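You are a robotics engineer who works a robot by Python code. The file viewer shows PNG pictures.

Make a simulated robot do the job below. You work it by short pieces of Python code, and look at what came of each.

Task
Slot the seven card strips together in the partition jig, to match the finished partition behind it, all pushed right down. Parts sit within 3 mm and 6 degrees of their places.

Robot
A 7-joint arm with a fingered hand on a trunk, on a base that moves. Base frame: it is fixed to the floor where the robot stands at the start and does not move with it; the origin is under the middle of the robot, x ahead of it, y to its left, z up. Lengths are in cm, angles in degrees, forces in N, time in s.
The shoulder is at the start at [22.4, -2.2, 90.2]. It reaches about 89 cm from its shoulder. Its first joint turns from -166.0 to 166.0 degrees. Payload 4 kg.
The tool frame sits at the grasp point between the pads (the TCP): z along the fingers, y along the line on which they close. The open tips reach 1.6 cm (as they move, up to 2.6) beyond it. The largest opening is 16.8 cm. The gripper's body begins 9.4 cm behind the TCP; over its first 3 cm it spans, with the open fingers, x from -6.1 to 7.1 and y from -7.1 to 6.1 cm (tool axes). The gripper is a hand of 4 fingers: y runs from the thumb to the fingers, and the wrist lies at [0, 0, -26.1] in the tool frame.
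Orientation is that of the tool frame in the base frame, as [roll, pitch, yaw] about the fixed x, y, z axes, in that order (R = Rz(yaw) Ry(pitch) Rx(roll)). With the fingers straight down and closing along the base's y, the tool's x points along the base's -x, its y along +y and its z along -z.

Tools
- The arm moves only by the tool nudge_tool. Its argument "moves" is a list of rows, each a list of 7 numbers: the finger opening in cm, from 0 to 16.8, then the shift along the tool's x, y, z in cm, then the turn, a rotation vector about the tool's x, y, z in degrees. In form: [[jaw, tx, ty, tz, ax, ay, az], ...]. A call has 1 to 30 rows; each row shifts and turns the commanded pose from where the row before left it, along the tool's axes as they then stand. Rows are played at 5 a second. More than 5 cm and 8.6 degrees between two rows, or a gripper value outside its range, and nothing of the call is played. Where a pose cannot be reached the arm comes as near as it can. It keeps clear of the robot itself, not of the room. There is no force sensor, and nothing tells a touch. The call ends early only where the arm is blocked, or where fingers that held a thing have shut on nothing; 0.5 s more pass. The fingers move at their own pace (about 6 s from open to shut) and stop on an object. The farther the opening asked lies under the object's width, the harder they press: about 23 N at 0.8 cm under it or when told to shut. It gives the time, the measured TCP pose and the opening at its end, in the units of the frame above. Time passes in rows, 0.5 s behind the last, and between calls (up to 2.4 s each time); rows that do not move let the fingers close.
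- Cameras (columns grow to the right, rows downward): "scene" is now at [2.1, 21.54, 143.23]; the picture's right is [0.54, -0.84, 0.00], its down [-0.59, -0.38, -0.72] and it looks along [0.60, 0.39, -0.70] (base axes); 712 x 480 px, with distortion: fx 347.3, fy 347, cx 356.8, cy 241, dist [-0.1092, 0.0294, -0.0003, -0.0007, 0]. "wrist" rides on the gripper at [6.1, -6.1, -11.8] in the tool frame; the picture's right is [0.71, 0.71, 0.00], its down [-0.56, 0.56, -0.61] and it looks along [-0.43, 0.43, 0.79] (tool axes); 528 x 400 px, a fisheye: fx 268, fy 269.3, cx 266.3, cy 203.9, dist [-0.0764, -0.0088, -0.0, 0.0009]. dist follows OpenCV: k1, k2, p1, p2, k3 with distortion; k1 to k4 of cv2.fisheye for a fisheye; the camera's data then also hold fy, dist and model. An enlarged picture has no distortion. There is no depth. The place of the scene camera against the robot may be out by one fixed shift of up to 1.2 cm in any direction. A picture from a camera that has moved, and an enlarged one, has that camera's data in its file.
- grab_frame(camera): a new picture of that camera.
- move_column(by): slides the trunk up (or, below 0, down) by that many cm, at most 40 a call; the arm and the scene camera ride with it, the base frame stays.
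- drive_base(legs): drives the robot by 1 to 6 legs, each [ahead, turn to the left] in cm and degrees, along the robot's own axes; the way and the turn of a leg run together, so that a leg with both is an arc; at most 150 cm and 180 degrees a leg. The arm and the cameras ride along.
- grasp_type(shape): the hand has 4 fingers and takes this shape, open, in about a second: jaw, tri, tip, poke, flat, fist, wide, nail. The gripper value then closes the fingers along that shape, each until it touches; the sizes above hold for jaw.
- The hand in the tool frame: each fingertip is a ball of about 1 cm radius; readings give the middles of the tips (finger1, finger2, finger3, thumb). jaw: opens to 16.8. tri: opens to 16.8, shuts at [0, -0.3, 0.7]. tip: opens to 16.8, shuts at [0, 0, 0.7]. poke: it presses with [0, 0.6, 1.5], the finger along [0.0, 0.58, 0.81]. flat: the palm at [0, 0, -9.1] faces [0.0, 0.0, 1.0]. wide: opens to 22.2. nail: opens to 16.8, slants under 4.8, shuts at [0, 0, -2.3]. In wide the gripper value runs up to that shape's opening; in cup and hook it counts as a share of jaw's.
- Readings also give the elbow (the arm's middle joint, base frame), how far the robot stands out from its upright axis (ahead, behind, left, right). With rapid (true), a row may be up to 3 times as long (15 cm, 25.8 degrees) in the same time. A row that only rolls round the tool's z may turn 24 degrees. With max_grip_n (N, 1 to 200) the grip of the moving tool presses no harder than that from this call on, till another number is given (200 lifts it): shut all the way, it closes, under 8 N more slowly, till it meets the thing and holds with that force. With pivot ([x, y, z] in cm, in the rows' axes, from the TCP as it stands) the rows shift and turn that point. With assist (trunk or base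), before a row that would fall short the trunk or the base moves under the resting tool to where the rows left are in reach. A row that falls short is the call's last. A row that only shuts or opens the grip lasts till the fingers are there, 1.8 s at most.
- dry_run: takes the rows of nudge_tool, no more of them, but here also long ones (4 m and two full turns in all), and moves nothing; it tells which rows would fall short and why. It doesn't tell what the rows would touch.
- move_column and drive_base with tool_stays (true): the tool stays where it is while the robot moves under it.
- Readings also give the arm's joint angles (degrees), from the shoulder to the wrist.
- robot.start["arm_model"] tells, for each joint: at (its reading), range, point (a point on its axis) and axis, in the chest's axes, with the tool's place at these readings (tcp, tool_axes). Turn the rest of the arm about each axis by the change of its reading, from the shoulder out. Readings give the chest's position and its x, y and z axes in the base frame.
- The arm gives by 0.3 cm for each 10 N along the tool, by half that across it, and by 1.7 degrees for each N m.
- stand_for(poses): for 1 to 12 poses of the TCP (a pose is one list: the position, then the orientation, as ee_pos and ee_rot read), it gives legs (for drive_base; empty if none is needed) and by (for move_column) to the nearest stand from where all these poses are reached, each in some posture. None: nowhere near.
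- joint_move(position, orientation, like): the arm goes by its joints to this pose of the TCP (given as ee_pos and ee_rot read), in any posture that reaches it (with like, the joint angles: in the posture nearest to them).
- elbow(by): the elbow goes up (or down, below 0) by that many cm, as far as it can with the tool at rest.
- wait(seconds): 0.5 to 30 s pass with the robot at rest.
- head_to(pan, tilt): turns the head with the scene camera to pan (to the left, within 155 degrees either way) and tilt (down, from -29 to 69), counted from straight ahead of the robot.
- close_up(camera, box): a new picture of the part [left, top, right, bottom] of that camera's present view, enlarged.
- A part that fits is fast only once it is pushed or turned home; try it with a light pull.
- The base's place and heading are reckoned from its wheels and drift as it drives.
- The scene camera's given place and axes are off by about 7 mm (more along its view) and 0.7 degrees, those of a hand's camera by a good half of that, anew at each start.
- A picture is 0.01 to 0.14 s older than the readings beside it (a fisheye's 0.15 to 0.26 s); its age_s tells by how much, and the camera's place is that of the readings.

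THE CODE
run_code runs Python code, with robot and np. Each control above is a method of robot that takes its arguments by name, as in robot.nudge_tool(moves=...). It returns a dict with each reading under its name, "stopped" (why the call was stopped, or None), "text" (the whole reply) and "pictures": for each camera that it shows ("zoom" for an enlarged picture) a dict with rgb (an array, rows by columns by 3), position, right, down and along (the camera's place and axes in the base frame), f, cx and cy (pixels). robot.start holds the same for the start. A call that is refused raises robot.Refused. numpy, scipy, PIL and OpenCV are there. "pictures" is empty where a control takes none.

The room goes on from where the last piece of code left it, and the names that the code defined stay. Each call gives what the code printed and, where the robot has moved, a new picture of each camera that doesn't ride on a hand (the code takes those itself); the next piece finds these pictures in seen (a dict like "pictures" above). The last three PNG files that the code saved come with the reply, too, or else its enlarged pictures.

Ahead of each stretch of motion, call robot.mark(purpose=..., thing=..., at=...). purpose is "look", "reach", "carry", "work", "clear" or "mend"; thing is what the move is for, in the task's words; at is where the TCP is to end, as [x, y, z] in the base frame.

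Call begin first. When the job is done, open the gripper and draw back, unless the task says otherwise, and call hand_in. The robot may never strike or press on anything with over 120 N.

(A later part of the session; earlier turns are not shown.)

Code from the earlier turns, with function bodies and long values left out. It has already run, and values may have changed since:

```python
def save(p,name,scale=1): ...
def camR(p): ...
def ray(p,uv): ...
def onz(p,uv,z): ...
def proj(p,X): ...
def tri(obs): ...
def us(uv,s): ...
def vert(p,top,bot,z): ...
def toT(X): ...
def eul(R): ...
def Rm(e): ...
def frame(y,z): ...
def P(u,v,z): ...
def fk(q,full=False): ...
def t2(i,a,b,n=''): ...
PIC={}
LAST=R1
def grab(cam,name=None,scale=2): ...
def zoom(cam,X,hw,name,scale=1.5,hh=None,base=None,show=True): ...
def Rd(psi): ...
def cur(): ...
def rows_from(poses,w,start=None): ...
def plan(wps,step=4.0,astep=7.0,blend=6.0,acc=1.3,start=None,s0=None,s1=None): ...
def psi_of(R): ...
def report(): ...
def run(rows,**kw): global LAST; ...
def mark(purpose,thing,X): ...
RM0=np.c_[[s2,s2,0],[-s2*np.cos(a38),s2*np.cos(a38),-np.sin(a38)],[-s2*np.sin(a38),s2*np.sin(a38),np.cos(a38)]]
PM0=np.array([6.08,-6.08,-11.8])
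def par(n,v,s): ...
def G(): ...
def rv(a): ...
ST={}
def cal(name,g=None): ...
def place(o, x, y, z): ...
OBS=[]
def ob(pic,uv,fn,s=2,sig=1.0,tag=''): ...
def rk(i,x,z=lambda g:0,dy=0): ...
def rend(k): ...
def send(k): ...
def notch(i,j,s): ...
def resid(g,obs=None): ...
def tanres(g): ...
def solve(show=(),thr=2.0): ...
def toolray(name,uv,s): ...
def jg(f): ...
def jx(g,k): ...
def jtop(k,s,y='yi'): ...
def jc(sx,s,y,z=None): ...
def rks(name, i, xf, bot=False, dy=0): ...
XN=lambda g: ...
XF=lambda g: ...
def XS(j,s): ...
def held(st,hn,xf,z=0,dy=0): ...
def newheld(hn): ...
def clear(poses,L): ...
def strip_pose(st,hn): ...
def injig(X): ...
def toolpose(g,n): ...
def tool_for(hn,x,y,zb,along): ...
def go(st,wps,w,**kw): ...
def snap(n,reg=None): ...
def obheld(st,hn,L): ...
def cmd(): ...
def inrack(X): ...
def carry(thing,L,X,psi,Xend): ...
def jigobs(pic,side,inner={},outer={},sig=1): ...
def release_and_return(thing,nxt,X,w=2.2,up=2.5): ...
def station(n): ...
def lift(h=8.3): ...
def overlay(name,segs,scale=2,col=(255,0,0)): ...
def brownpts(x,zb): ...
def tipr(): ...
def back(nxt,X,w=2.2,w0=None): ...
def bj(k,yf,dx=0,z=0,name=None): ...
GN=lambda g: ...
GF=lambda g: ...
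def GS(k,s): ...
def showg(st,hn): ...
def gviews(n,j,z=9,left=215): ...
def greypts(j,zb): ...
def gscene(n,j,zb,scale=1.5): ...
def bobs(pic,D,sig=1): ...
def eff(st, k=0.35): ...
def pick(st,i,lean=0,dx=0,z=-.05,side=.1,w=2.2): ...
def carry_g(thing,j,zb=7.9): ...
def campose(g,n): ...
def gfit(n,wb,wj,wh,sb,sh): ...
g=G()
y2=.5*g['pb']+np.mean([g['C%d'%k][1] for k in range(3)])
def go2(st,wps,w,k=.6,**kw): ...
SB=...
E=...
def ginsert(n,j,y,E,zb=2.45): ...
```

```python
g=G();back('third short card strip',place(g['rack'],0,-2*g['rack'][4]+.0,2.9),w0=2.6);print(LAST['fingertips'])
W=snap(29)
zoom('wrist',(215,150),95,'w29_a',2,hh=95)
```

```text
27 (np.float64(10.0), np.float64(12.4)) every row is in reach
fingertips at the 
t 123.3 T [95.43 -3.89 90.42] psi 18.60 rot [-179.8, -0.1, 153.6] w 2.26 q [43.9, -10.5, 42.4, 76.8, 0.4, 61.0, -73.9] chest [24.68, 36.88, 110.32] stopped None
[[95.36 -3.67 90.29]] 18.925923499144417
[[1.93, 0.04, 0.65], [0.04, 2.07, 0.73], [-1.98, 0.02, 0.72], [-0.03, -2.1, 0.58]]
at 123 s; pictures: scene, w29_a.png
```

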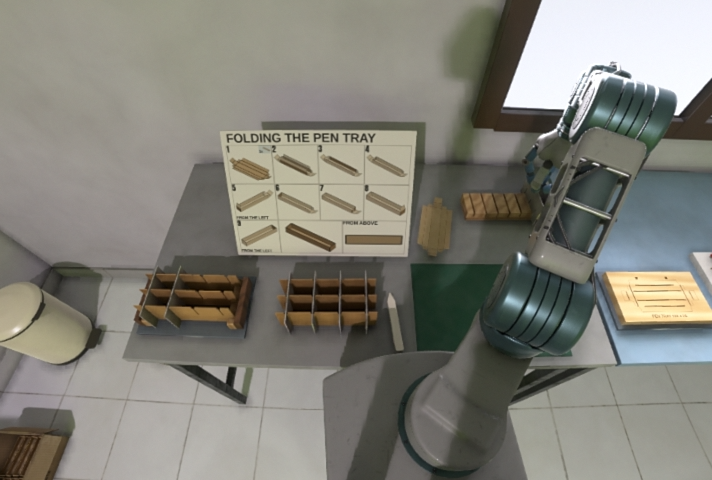

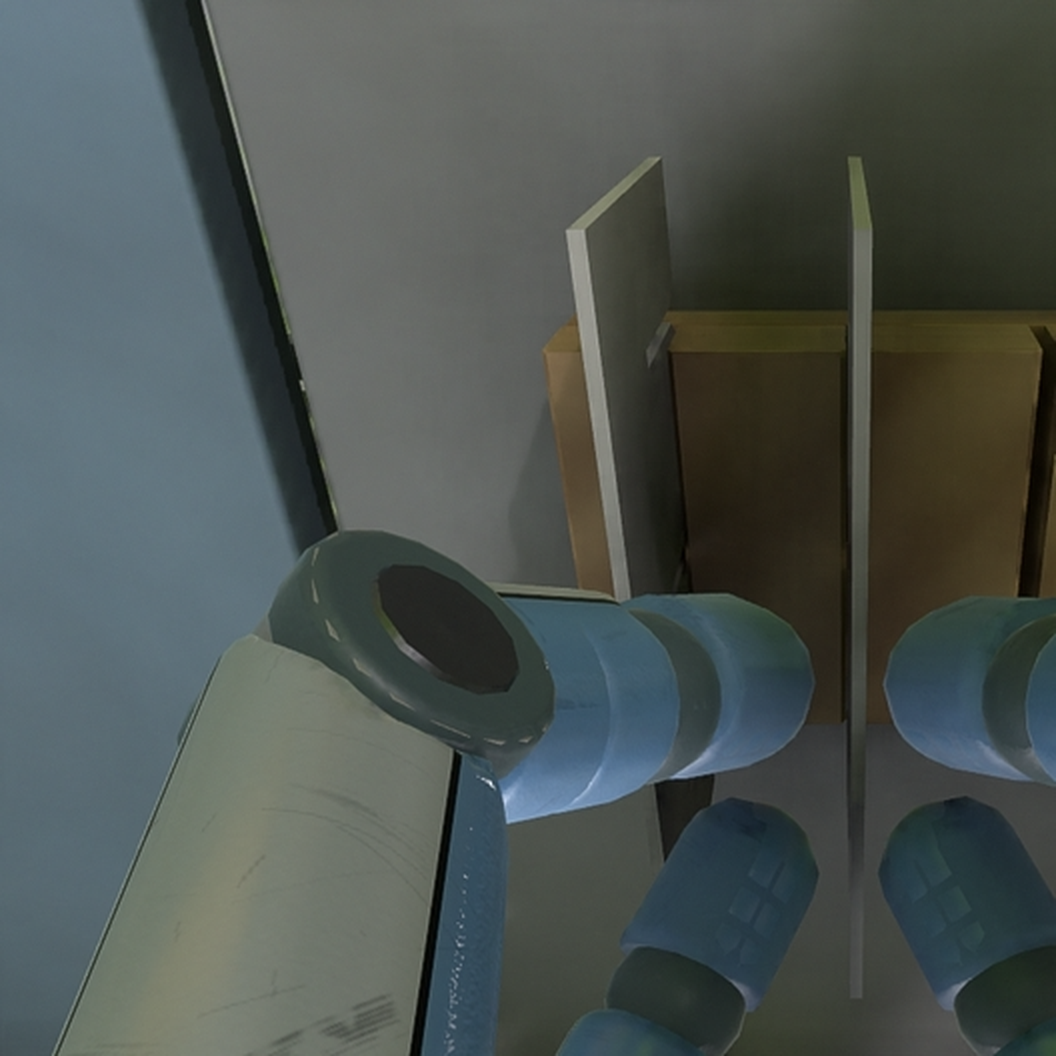

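```python
for k,uv in dict(g2n=(863,231),g3n=(575,231),g2nb=(854,157),g3nb=(655,157),g2f=(856,997)).items(): ob('w29_a',uv,rend(k),tag=k)
solve(['st_w29'],thr=2.2)
p,R=toolpose(G(),'w29');print(inrack(p),psi_of(R),eul(R),inrack(cmd()[0]))
pick('w29',5,lean=-.05,dx=-.03,z=-.1)
g=G();mark('carry','third short card strip',place(g['jig'],0,-.5*g['pb'],9))
lift()
zoom('wrist',(262,175),110,'wx_d',1.0,hh=110)
assert .45<LAST['width']<.9
carry_g('third short card strip',1,zb=7.7)
gviews(30,1,left=250)
```

```text
its 2 rms 0.45 bad [('w6_a', 'held', [0.2, -3.0]), ('w11_a', 'o5', [-2.5, 0.1])]
st_w29 [-0.035, 0.055, -0.092, 0.019, -0.043, 0.01] +- [0.05, 0.05, 0.06, 0.11, 0.1, 0.1]
[[-0.07 -6.56  2.9 ]] 18.623617118699805 [-179.84   -0.13  153.62] [[-0.04 -6.41  2.91]]
t 126.0 T [95.36 -3.7  87.37] psi 19.00 rot [180.0, 0.1, 154.0] w 0.87 q [43.9, -10.7, 44.8, 78.8, 0.1, 56.4, -73.8] chest [24.68, 36.88, 110.32] stopped None
[[-0.01 -6.43 -0.02]] [[1.04, 0.08, 0.54], [-0.01, 1.02, 0.44], [-0.97, 0.05, 0.45], [-0.03, -0.99, 0.51]]
t 127.7 T [95.39 -3.46 95.69] psi 19.00 rot [180.0, 0.0, 154.0] w 0.88 q [43.1, -9.7, 37.3, 74.1, 0.2, 68.5, -74.0] chest [24.69, 36.89, 110.32] stopped None
[[1.04, 0.08, 0.54], [-0.01, 1.02, 0.44], [-0.97, 0.05, 0.45], [-0.03, -0.99, 0.51]]
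24 (np.float64(5.8), np.float64(9.2)) every row is in reach
fingerti
t 132.8 T [66.2  76.73 94.6 ] psi 17.30 rot [179.4, -1.1, 152.3] w 0.87 q [-36.2, -27.8, 21.9, 101.0, -1.4, 56.0, 26.3] chest [24.68, 36.91, 110.35] stopped None
[[66.16 76.65 94.71]] 17.34677337665974
at 133 s; pictures: scene, wx_d.png, w30_b.png, s30_jig.png
```

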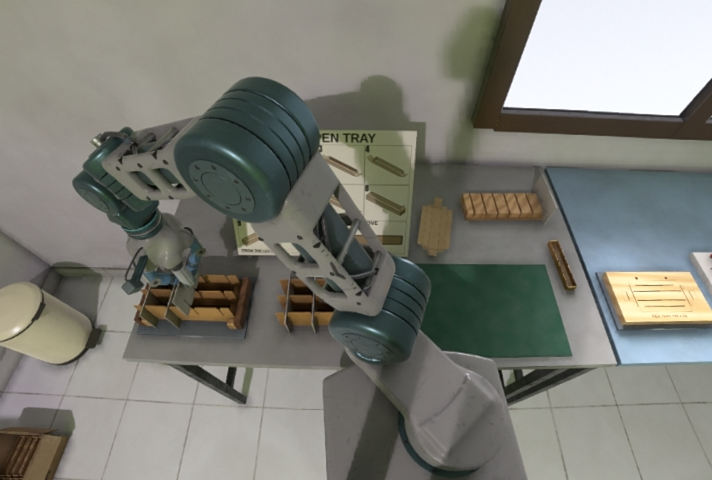

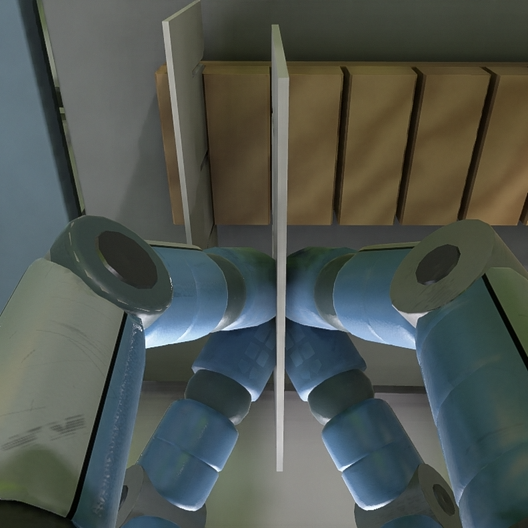

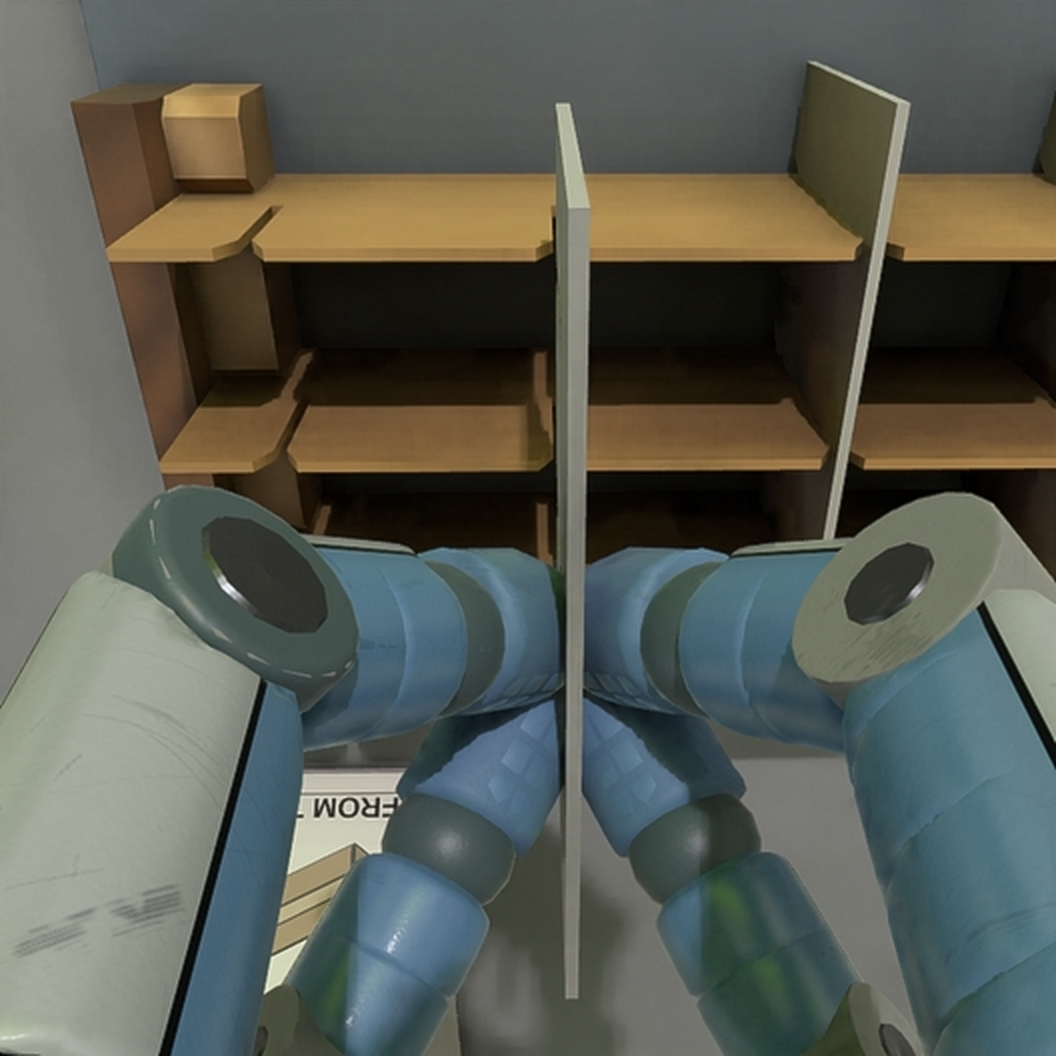

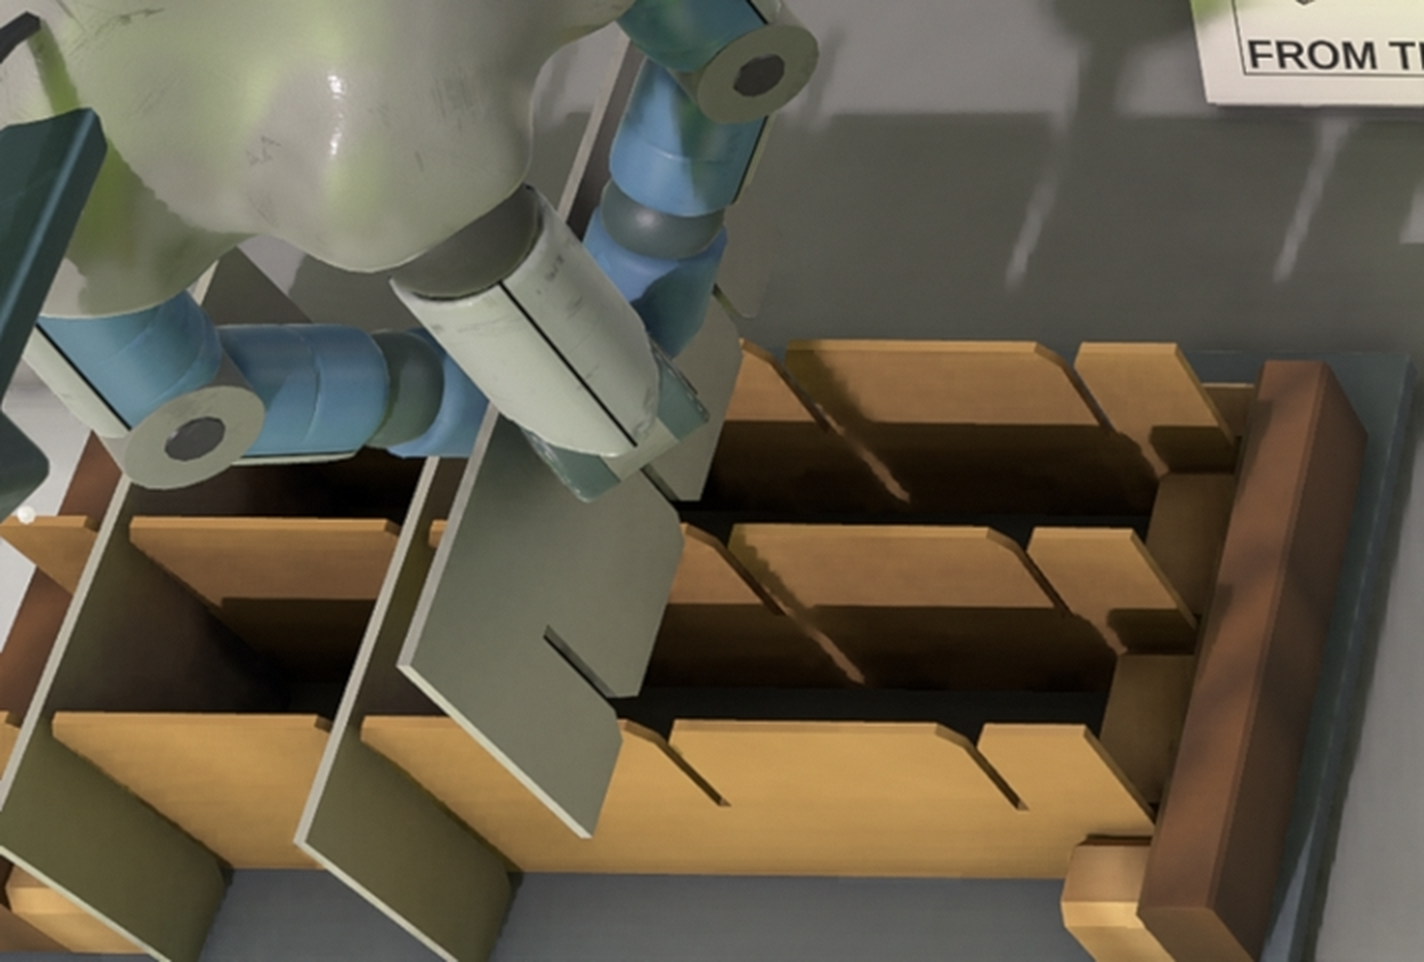

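```python
BN='D'
for k in range(3): par('D%d'%k,[0.05,0],np.array([.2,.1]))
jigobs('s30_jig',-1,{1:(1073,845),3:(1118,655),5:(1162,474)});ob('s30_jig',(1325,363),jc(1,-1,'yo','hw'))
E=gfit(30,{(0,-1,0):(110,262),(0,0,-1):(215,262),(0,0,1):(263,262),(0,1,-1):(537,261),(0,2,-1):(854,260),(0,2,1):(902,260),(1,-1,0):(162,473),(1,0,-1):(255,473),(1,0,1):(299,472),(1,1,-1):(540,471),(1,2,-1):(820,469),(1,2,1):(863,469)},
  [(jc(-1,-1,'yi'),(262,84)),(jtop(0,-1),(238,117)),(jtop(1,-1),(248,178)),(jc(-1,-1,'yo','hw'),(71,101))],dict(nt=(579.5,208),nb=(562.5,103),ft=(572,998)),
  {(0,1,-1):(675,718),(1,1,-1):(735,523),(2,1,-1):(790,338),(0,0,-1):(984,724),(1,0,-1):(1034,527),(2,0,-1):(1081,342),(0,-1,0):(1086,725),(1,-1,0):(1133,528),(2,-1,0):(1176,343),(0,2,-1):(367,715),(0,3,-1):(58,711)},
  dict(nt=(397,665),nb=(593,836),m0=(638,695),m1=(699,500),m2=(757,316),k0=(622,741),k1=(684,542)))
y1=-.5*G()['pb']+np.mean([G()['D%d'%k][1] for k in range(3)]);print(y1,[G()['D%d'%k] for k in range(3)])
print(toT(cmd()[0]),toT(ST['w30'][0]))
ginsert(30,1,y1,E)
```

```text
its 4 rms 0.51 bad [('w6_a', 'held', [0.2, -2.9]), ('w30_b', 'held', [0.2, -2.6]), ('w30_b', 'held', [0.0, -7.4])]
h30 [0.048, 0.041, -0.066, -1.007, 1.096, 0.155] +- [0.07, 0.02, 0.12, 0.21, 0.19, 0.19]
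st_w30 [0.056, -0.128, 0.408, -0.043, -0.171, 0.065] +- [0.06, 0.06, 0.06, 0.11, 0.1, 0.09]
C0 [-0.001, -0.02] +- [0.02, 0.02]
C1 [-0.006, 0.003] +- [0.02, 0.02]
C2 [-0.011, 0.001] +- [0.02, 0.02]
[[-3.88 -2.83 14.95]
 [ 3.74 -2.8  14.79]]
[[-4.03 -2.81  7.95]
 [ 3.59 -2.79  7.79]]
-2.801945583777051 [array([ 0.01, -0.06]), array([ 0.  , -0.05]), array([ 0.03, -0.04])]
[[66.15 76.6  94.69]] [[66.09 76.76 94.59]]
Traceback (most recent call last):
  File "code70", line 11, in <module>
    ginsert(30,1,y1,E)
    ~~~~~~~^^^^^^^^^^^
  File "code66", line 7, in ginsert
    assert abs(E[:,0].mean())<.2 and np.abs(E[:,1]-y).max()<.2
           ^^^^^^^^^^^^^^^^^^^^^^^^^^^^^^^^^^^^^^^^^^^^^^^^^^^
AssertionError
at 133 s; pictures: scene
```

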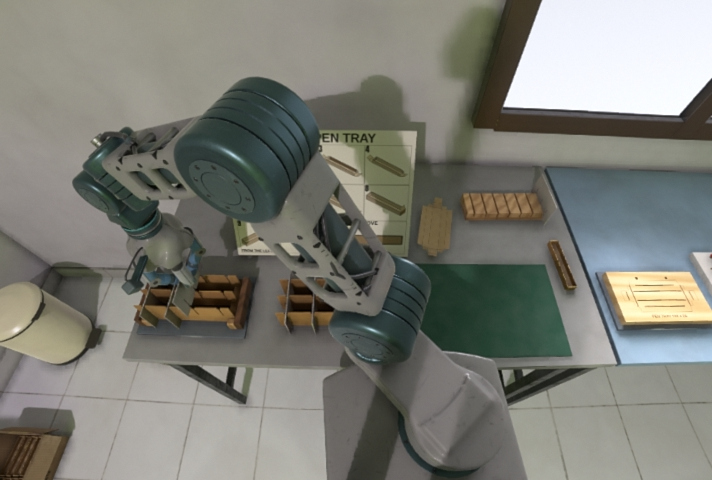

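```python
OBS[:]=[o for o in OBS if o[0].split('_')[0] not in('w30',) and not(o[0]=='s30_jig' and o[4]=='held')]
gviews(31,1,left=250)
print(PIC['w31_b']['position']-PIC['w30_b']['position'],PIC['w31_b']['age_s'],PIC['w30_b']['age_s'])
print({k:v for k,v in PIC['w31_b'].items() if k in('f','cx','cy')},{k:v for k,v in PIC['w30_b'].items() if k in('f','cx','cy')})
```

```text
[0. 0. 0.] 0.216 0.216
{'f': 519.7, 'cx': 282.4, 'cy': 370.0} {'f': 519.7, 'cx': 282.4, 'cy': 370.0}
at 133 s; pictures: w31_b.png, s31_jig.png
```

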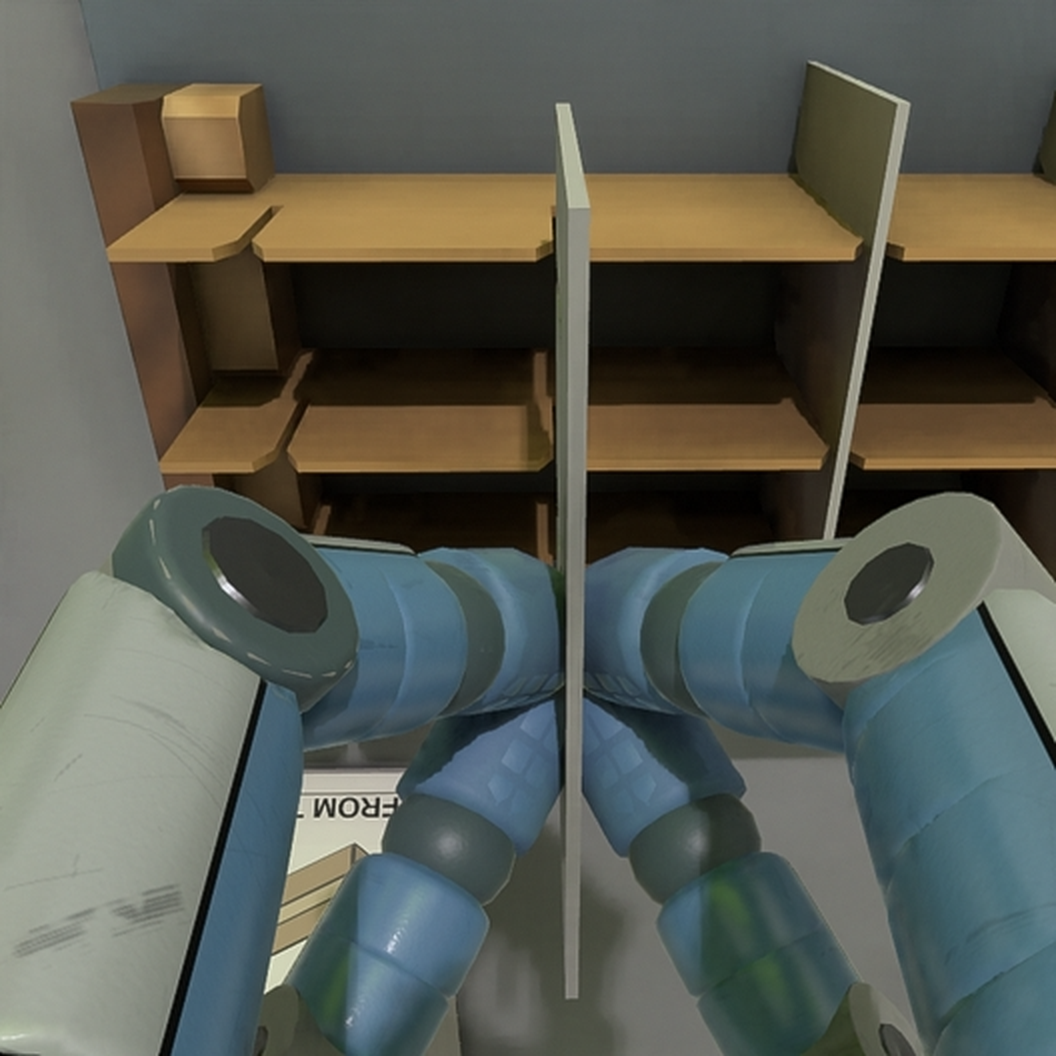

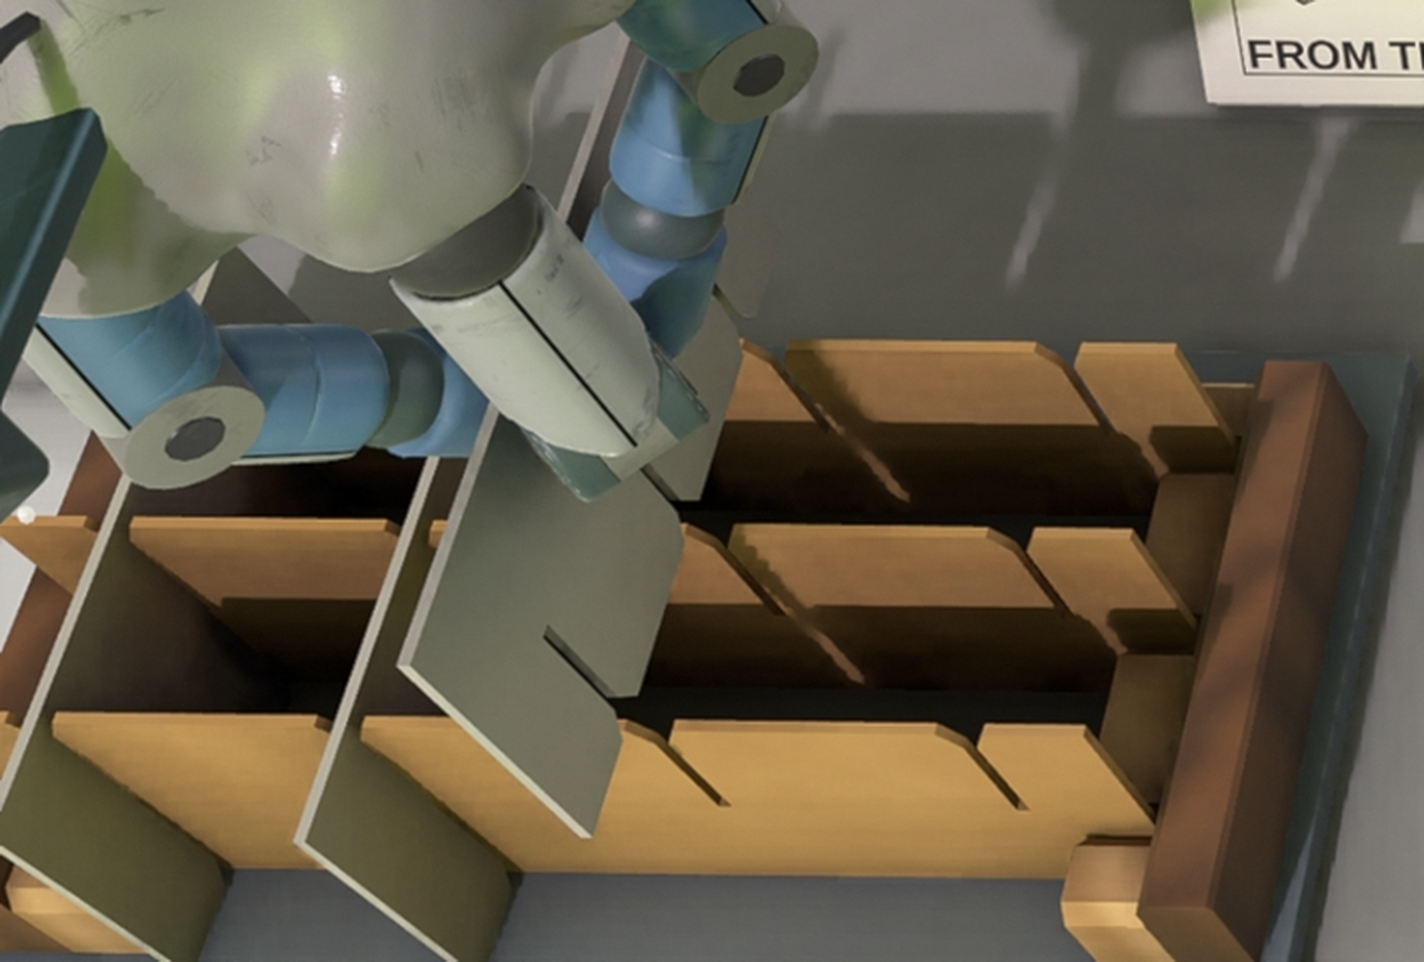

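```python
jigobs('s31_jig',-1,{1:(1073,845),3:(1118,655),5:(1162,474)})
SB={(0,1,-1):(675,718),(1,1,-1):(735,523),(2,1,-1):(790,338),(0,0,-1):(984,724),(1,0,-1):(1034,527),(2,0,-1):(1081,342),(0,-1,0):(1086,725),(1,-1,0):(1133,528),(2,-1,0):(1176,343),(0,2,-1):(367,715),(0,3,-1):(58,711)}
E=gfit(31,{},[],dict(nt=(579.5,208),nb=(562.5,103),ft=(572,998)),SB,
  dict(nt=(397,665),nb=(593,836),m0=(638,695),m1=(699,500),m2=(757,316),k0=(622,741),k1=(684,542)))
y1=-.5*G()['pb']+np.mean([G()['D%d'%k][1] for k in range(3)]);print(y1)
assert abs(E[:,0].mean())<.5 and np.abs(E[:,1]-y1).max()<.5
run(go2('w31',[tool_for('h31',0,y1,7.15,0)],0,k=.8,step=.5,astep=1.0,acc=.3))
gviews(32,1,left=250)
```

```text
its 2 rms 0.45 bad [('w6_a', 'held', [0.2, -3.0])]
h31 [0.034, 0.036, 0.195, -1.136, 0.547, 0.117] +- [0.07, 0.02, 0.12, 0.23, 0.18, 0.19]
st_w31 [0.043, -0.019, 0.004, -0.012, -0.015, -0.004] +- [0.06, 0.08, 0.1, 0.12, 0.11, 0.11]
C0 [0.004, -0.015] +- [0.02, 0.02]
C1 [-0.001, 0.009] +- [0.02, 0.02]
C2 [-0.003, 0.007] +- [0.02, 0.02]
[[-3.85 -2.68 14.68]
 [ 3.77 -2.67 14.56]]
[[-3.96 -2.68  7.69]
 [ 3.66 -2.67  7.57]]
-2.787905369959159
t 133.6 T [66.28 76.67 94.13] psi 17.29 rot [178.8, -0.6, 152.3] w 0.87 q [-36.2, -28.3, 21.9, 102.0, -0.1, 54.8, 25.9] chest [24.67, 36.91, 110.35] stopped None
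at 134 s; pictures: scene, w32_b.png, s32_jig.png
```

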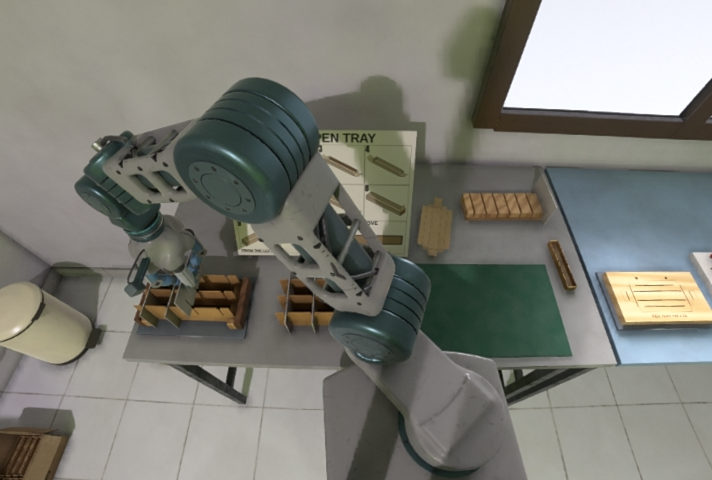

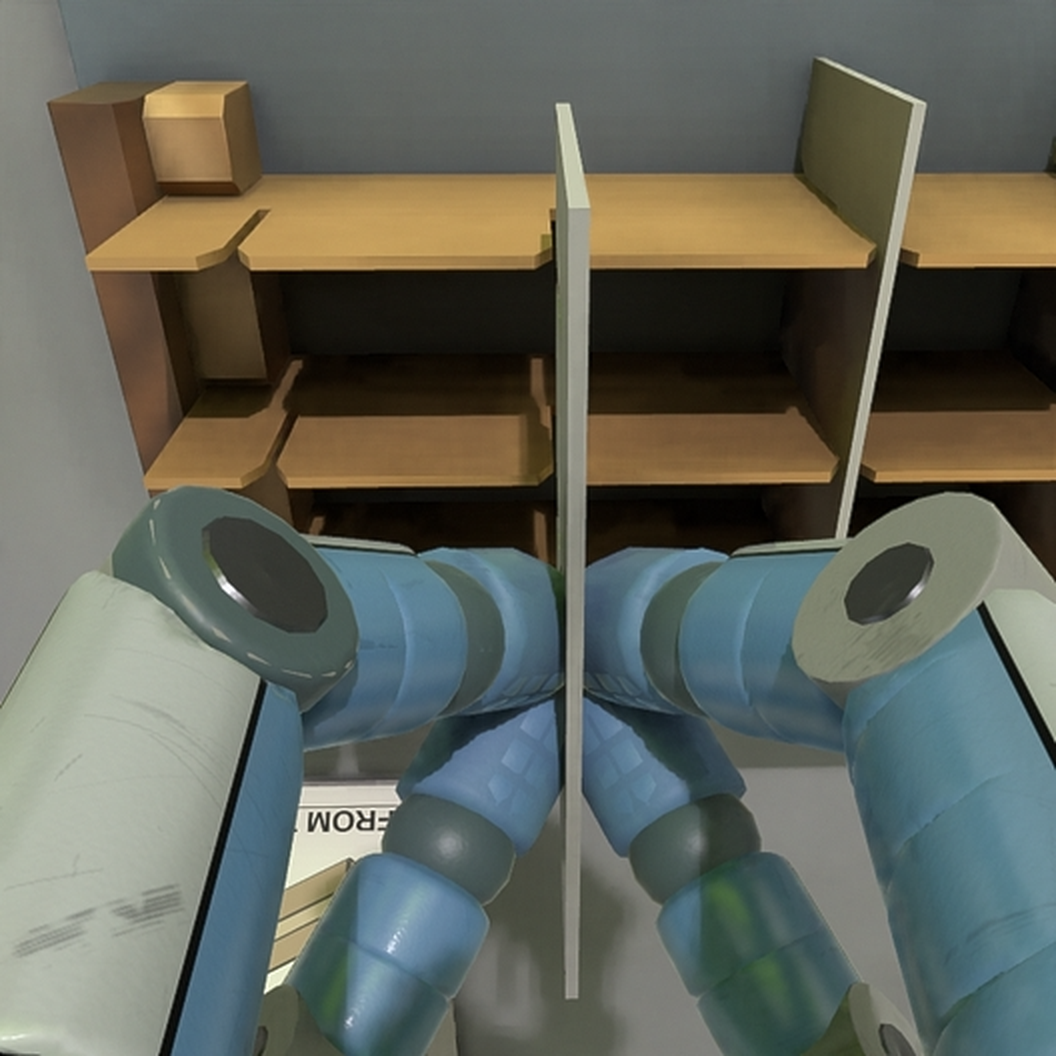

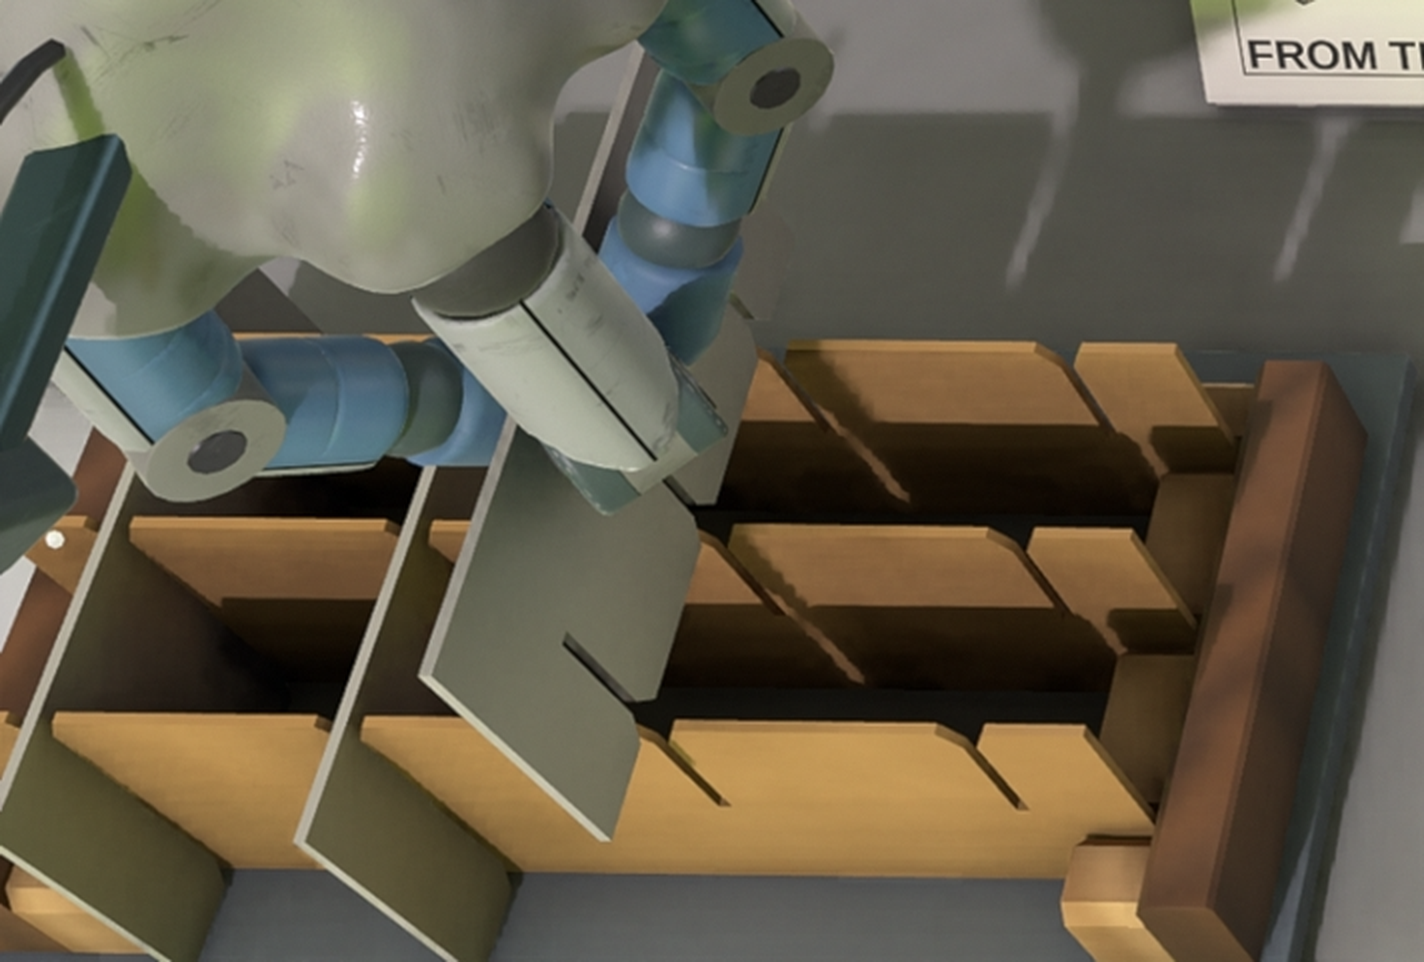

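```python
E=gfit(32,{(0,-1,0):(90,271),(0,0,-1):(199,271),(0,0,1):(249,271),(0,1,-1):(533,269),(0,2,-1):(866,268),(0,2,1):(915,267),(1,-1,0):(145,490),(1,0,-1):(241,489),(1,0,1):(288,489),(1,1,-1):(538,486),(1,2,-1):(830,482),(1,2,1):(874,482)},
  [(jc(-1,-1,'yi'),(247,81)),(jtop(0,-1),(222,118)),(jtop(1,-1),(233,181)),(jc(-1,-1,'yo','hw'),(49,101))],dict(nt=(579.5,208),nb=(562.5,103),ft=(572,998)),SB,
  dict(nt=(418,677),nb=(611,841),m0=(655,698),m1=(714,503),m2=(772,318),k0=(640,744),k1=(700,545)))
ginsert(32,1,y1,E)
```

```text
its 2 rms 0.45 bad [('w6_a', 'held', [0.2, -3.0])]
h32 [0.042, 0.03, 0.158, -1.144, 0.404, 0.086] +- [0.06, 0.02, 0.11, 0.21, 0.17, 0.19]
st_w32 [-0.075, -0.061, 0.066, 0.01, 0.028, -0.035] +- [0.05, 0.05, 0.06, 0.11, 0.1, 0.08]
C0 [0.003, -0.018] +- [0.02, 0.02]
C1 [-0.002, 0.006] +- [0.02, 0.02]
C2 [-0.005, 0.004] +- [0.02, 0.02]
[[-3.86 -2.8  14.28]
 [ 3.77 -2.8  14.27]]
[[-3.86 -2.79  7.28]
 [ 3.76 -2.79  7.28]]
t 136.0 T [66.48 76.65 89.75] psi 17.19 rot [178.7, -0.7, 152.2] w 0.87 q [-36.0, -28.6, 27.2, 104.3, -0.1, 47.1, 25.9] chest [24.66, 36.86, 110.36] stopped None
[[66.23 76.63 89.39]]
at 136 s; pictures: scene, s33_jig.png
```

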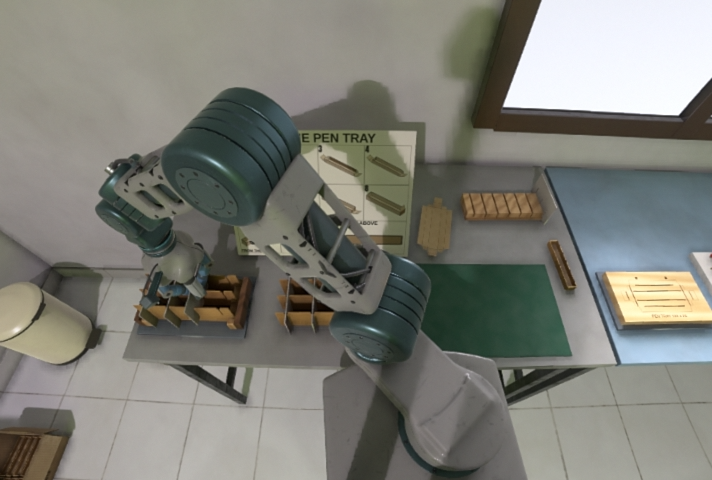

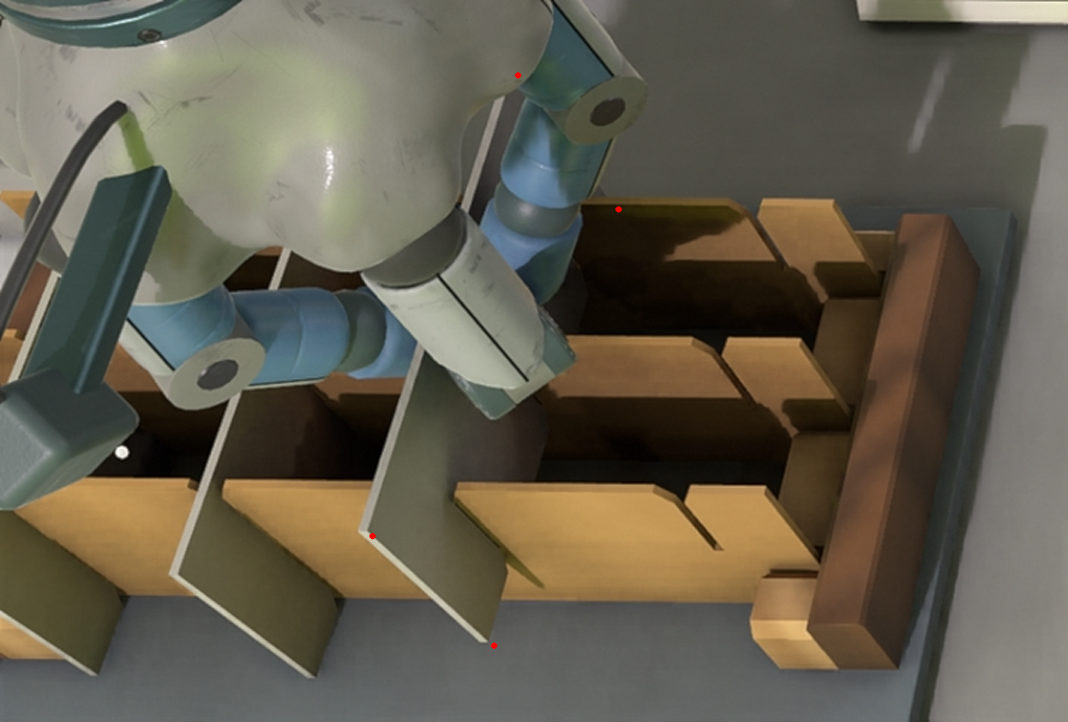

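```python
mark('clear','third short card strip',cur()[0])
run([[2.6,0,0,0,0,0,0],[2.6,0,0,0,0,0,0]]);print(LAST['fingertips']);gscene(34,1,0)
```

```text
t 137.4 T [66.49 76.72 89.36] psi 17.29 rot [178.8, -0.6, 152.3] w 2.6 q [-35.9, -28.6, 27.3, 104.5, -0.1, 46.8, 25.9] chest [24.67, 36.91, 110.35] stopped None
[[2.22, 0.01, 0.74], [0.0, 2.28, 0.6], [-2.23, 0.07, 0.67], [-0.02, -2.29, 0.75]]
at 137 s; pictures: scene, s34_jig.png
```

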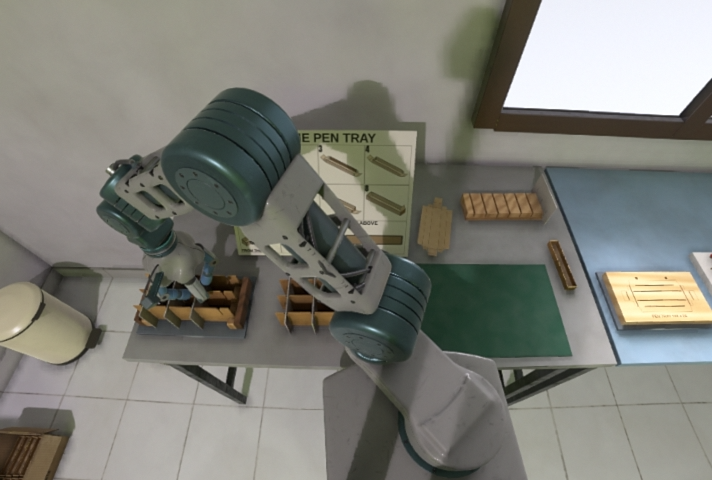

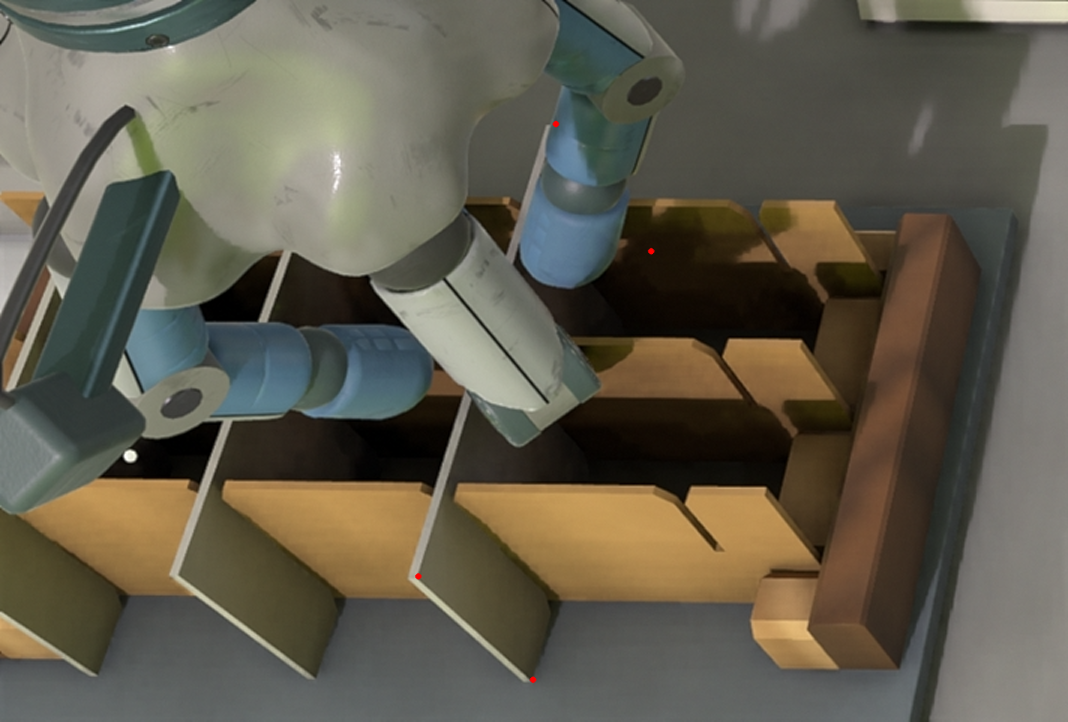

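```python
g=G();back('fourth short card strip',place(g['rack'],0,-3*g['rack'][4]+.0,2.9),w=2.6,w0=2.6);print(LAST['fingertips'])
W=snap(35)
zoom('wrist',(262,150),95,'w35_a',2,hh=95)
```

```text
27 (np.float64(10.2), np.float64(12.0)) every row is in reach
fingertips at the 
t 143.3 T [95.44 -7.06 90.21] psi 18.60 rot [179.9, 0.1, 153.6] w 2.6 q [45.7, -9.5, 46.2, 70.1, -0.2, 63.6, -76.1] chest [24.68, 36.88, 110.31] stopped None
[[95.44 -6.89 90.29]] 18.930259491739946
[[2.22, 0.01, 0.74], [0.0, 2.28, 0.6], [-2.23, 0.07, 0.67], [-0.02, -2.29, 0.75]]
at 143 s; pictures: scene, w35_a.png
```

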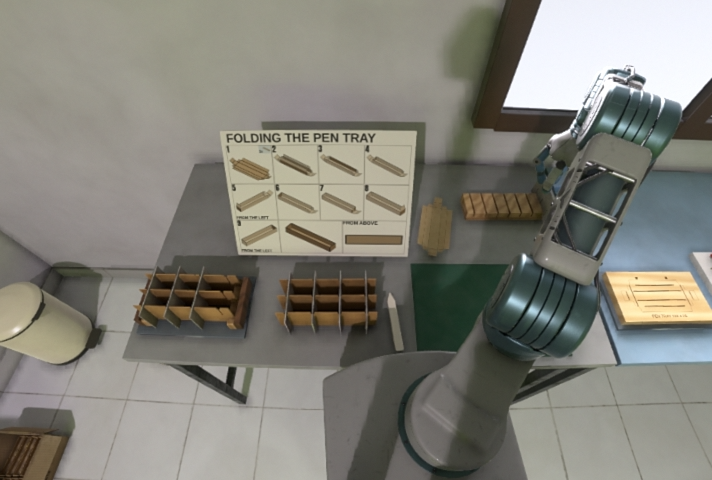

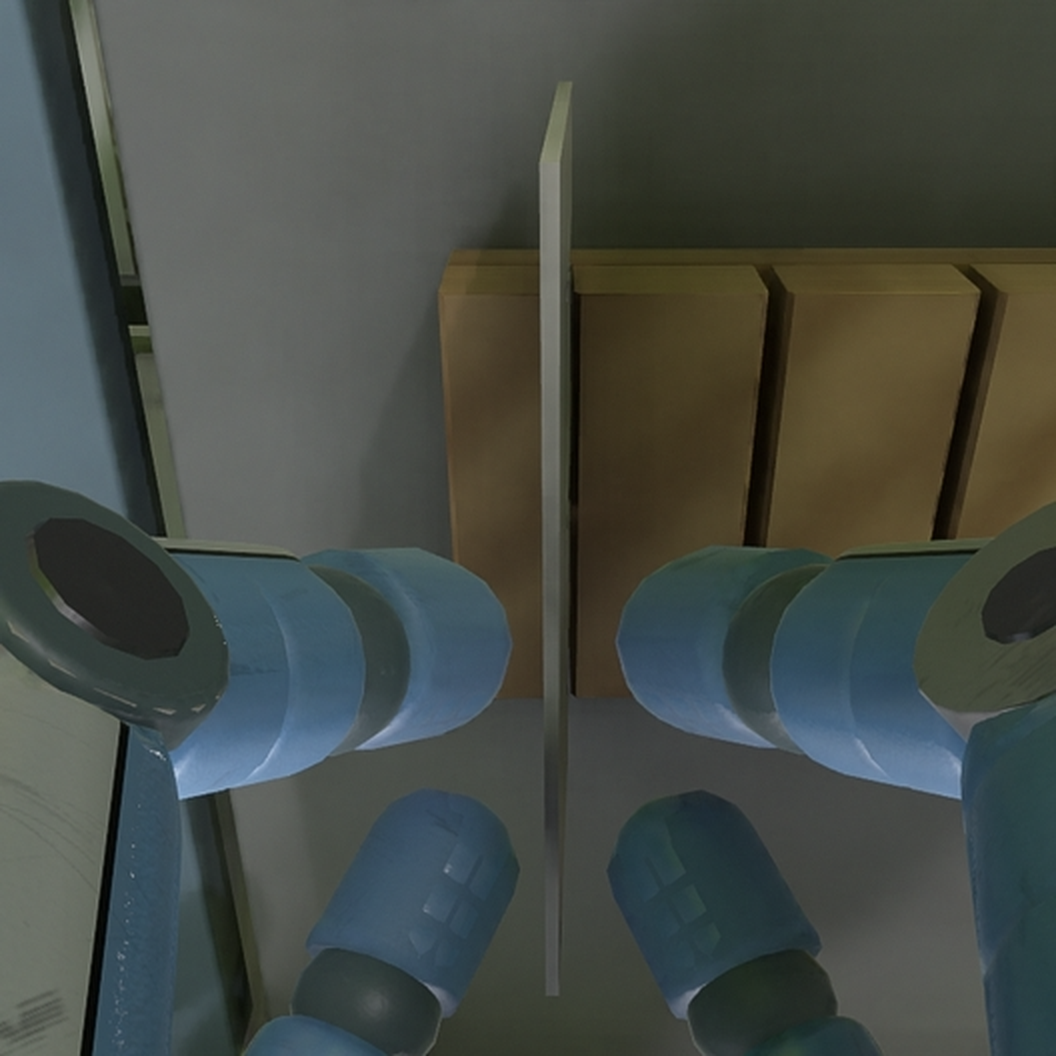

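```python
par('r6',[0,-.2,0,0],np.array([.03,.3,.04,.2]))
ob('w35_a',(549.5,162),rks('r6',6,GN));ob('w35_a',(565,82),rks('r6',6,GN,True));ob('w35_a',(552,995),rks('r6',6,GF))
solve(['r6','st_w35'],thr=2.6)
p,R=toolpose(G(),'w35');print(inrack(p),psi_of(R),eul(R),inrack(cmd()[0]))
pick('w35',6,lean=G()['r6'][1],dx=-.03,z=-.12,side=0,w=2.6)
g=G();mark('carry','fourth short card strip',place(g['jig'],0,-1.5*g['pb'],9))
lift()
zoom('wrist',(262,175),110,'wx_d',1.0,hh=110)
assert .45<LAST['width']<1.1
carry_g('fourth short card strip',0,zb=7.7)
gviews(36,0,left=275)
```

```text
its 2 rms 0.45 bad [('w6_a', 'held', [0.2, -3.0])]
r6 [-0.001, -0.239, 0.005, -0.017] +- [0.03, 0.05, 0.04, 0.15]
st_w35 [0.031, -0.028, -0.043, -0.011, 0.011, 0.006] +- [0.06, 0.06, 0.06, 0.12, 0.11, 0.11]
[[-0.02 -9.72  2.82]] 18.647440323992104 [179.93   0.12 153.65] [[ 0.01 -9.62  2.79]]
t 146.0 T [95.46 -6.78 87.26] psi 19.10 rot [179.9, 0.2, 154.1] w 0.68 q [45.7, -9.7, 48.6, 71.9, -0.2, 59.3, -76.5] chest [24.69, 36.88, 110.31] stopped None
[[ 0.03 -9.52 -0.14]] [[1.0, 0.01, 0.57], [-0.04, 0.97, 0.64], [-1.14, -0.05, 0.58], [-0.07, -1.08, 0.44]]
t 147.7 T [95.48 -6.87 95.65] psi 19.10 rot [179.9, 0.2, 154.1] w 0.68 q [44.9, -8.4, 42.0, 66.1, -0.3, 71.7, -76.8] chest [24.7, 36.88, 110.31] stopped None
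[[1.0, 0.01, 0.57], [-0.04, 0.97, 0.64], [-1.14, -0.05, 0.58], [-0.07, -1.08, 0.44]]
24 (np.float64(5.9), np.float64(8.7)) every row is in reach
fingerti
t 153.0 T [66.16 71.03 94.73] psi 17.50 rot [179.3, -1.2, 152.5] w 0.69 q [-32.1, -30.4, 12.6, 114.3, -1.3, 52.0, 24.5] chest [24.62, 36.83, 110.19] stopped None
[[66.14 71.16 94.7 ]] 17.34660952345928
at 153 s; pictures: scene, wx_d.png, w36_b.png, s36_jig.png
```

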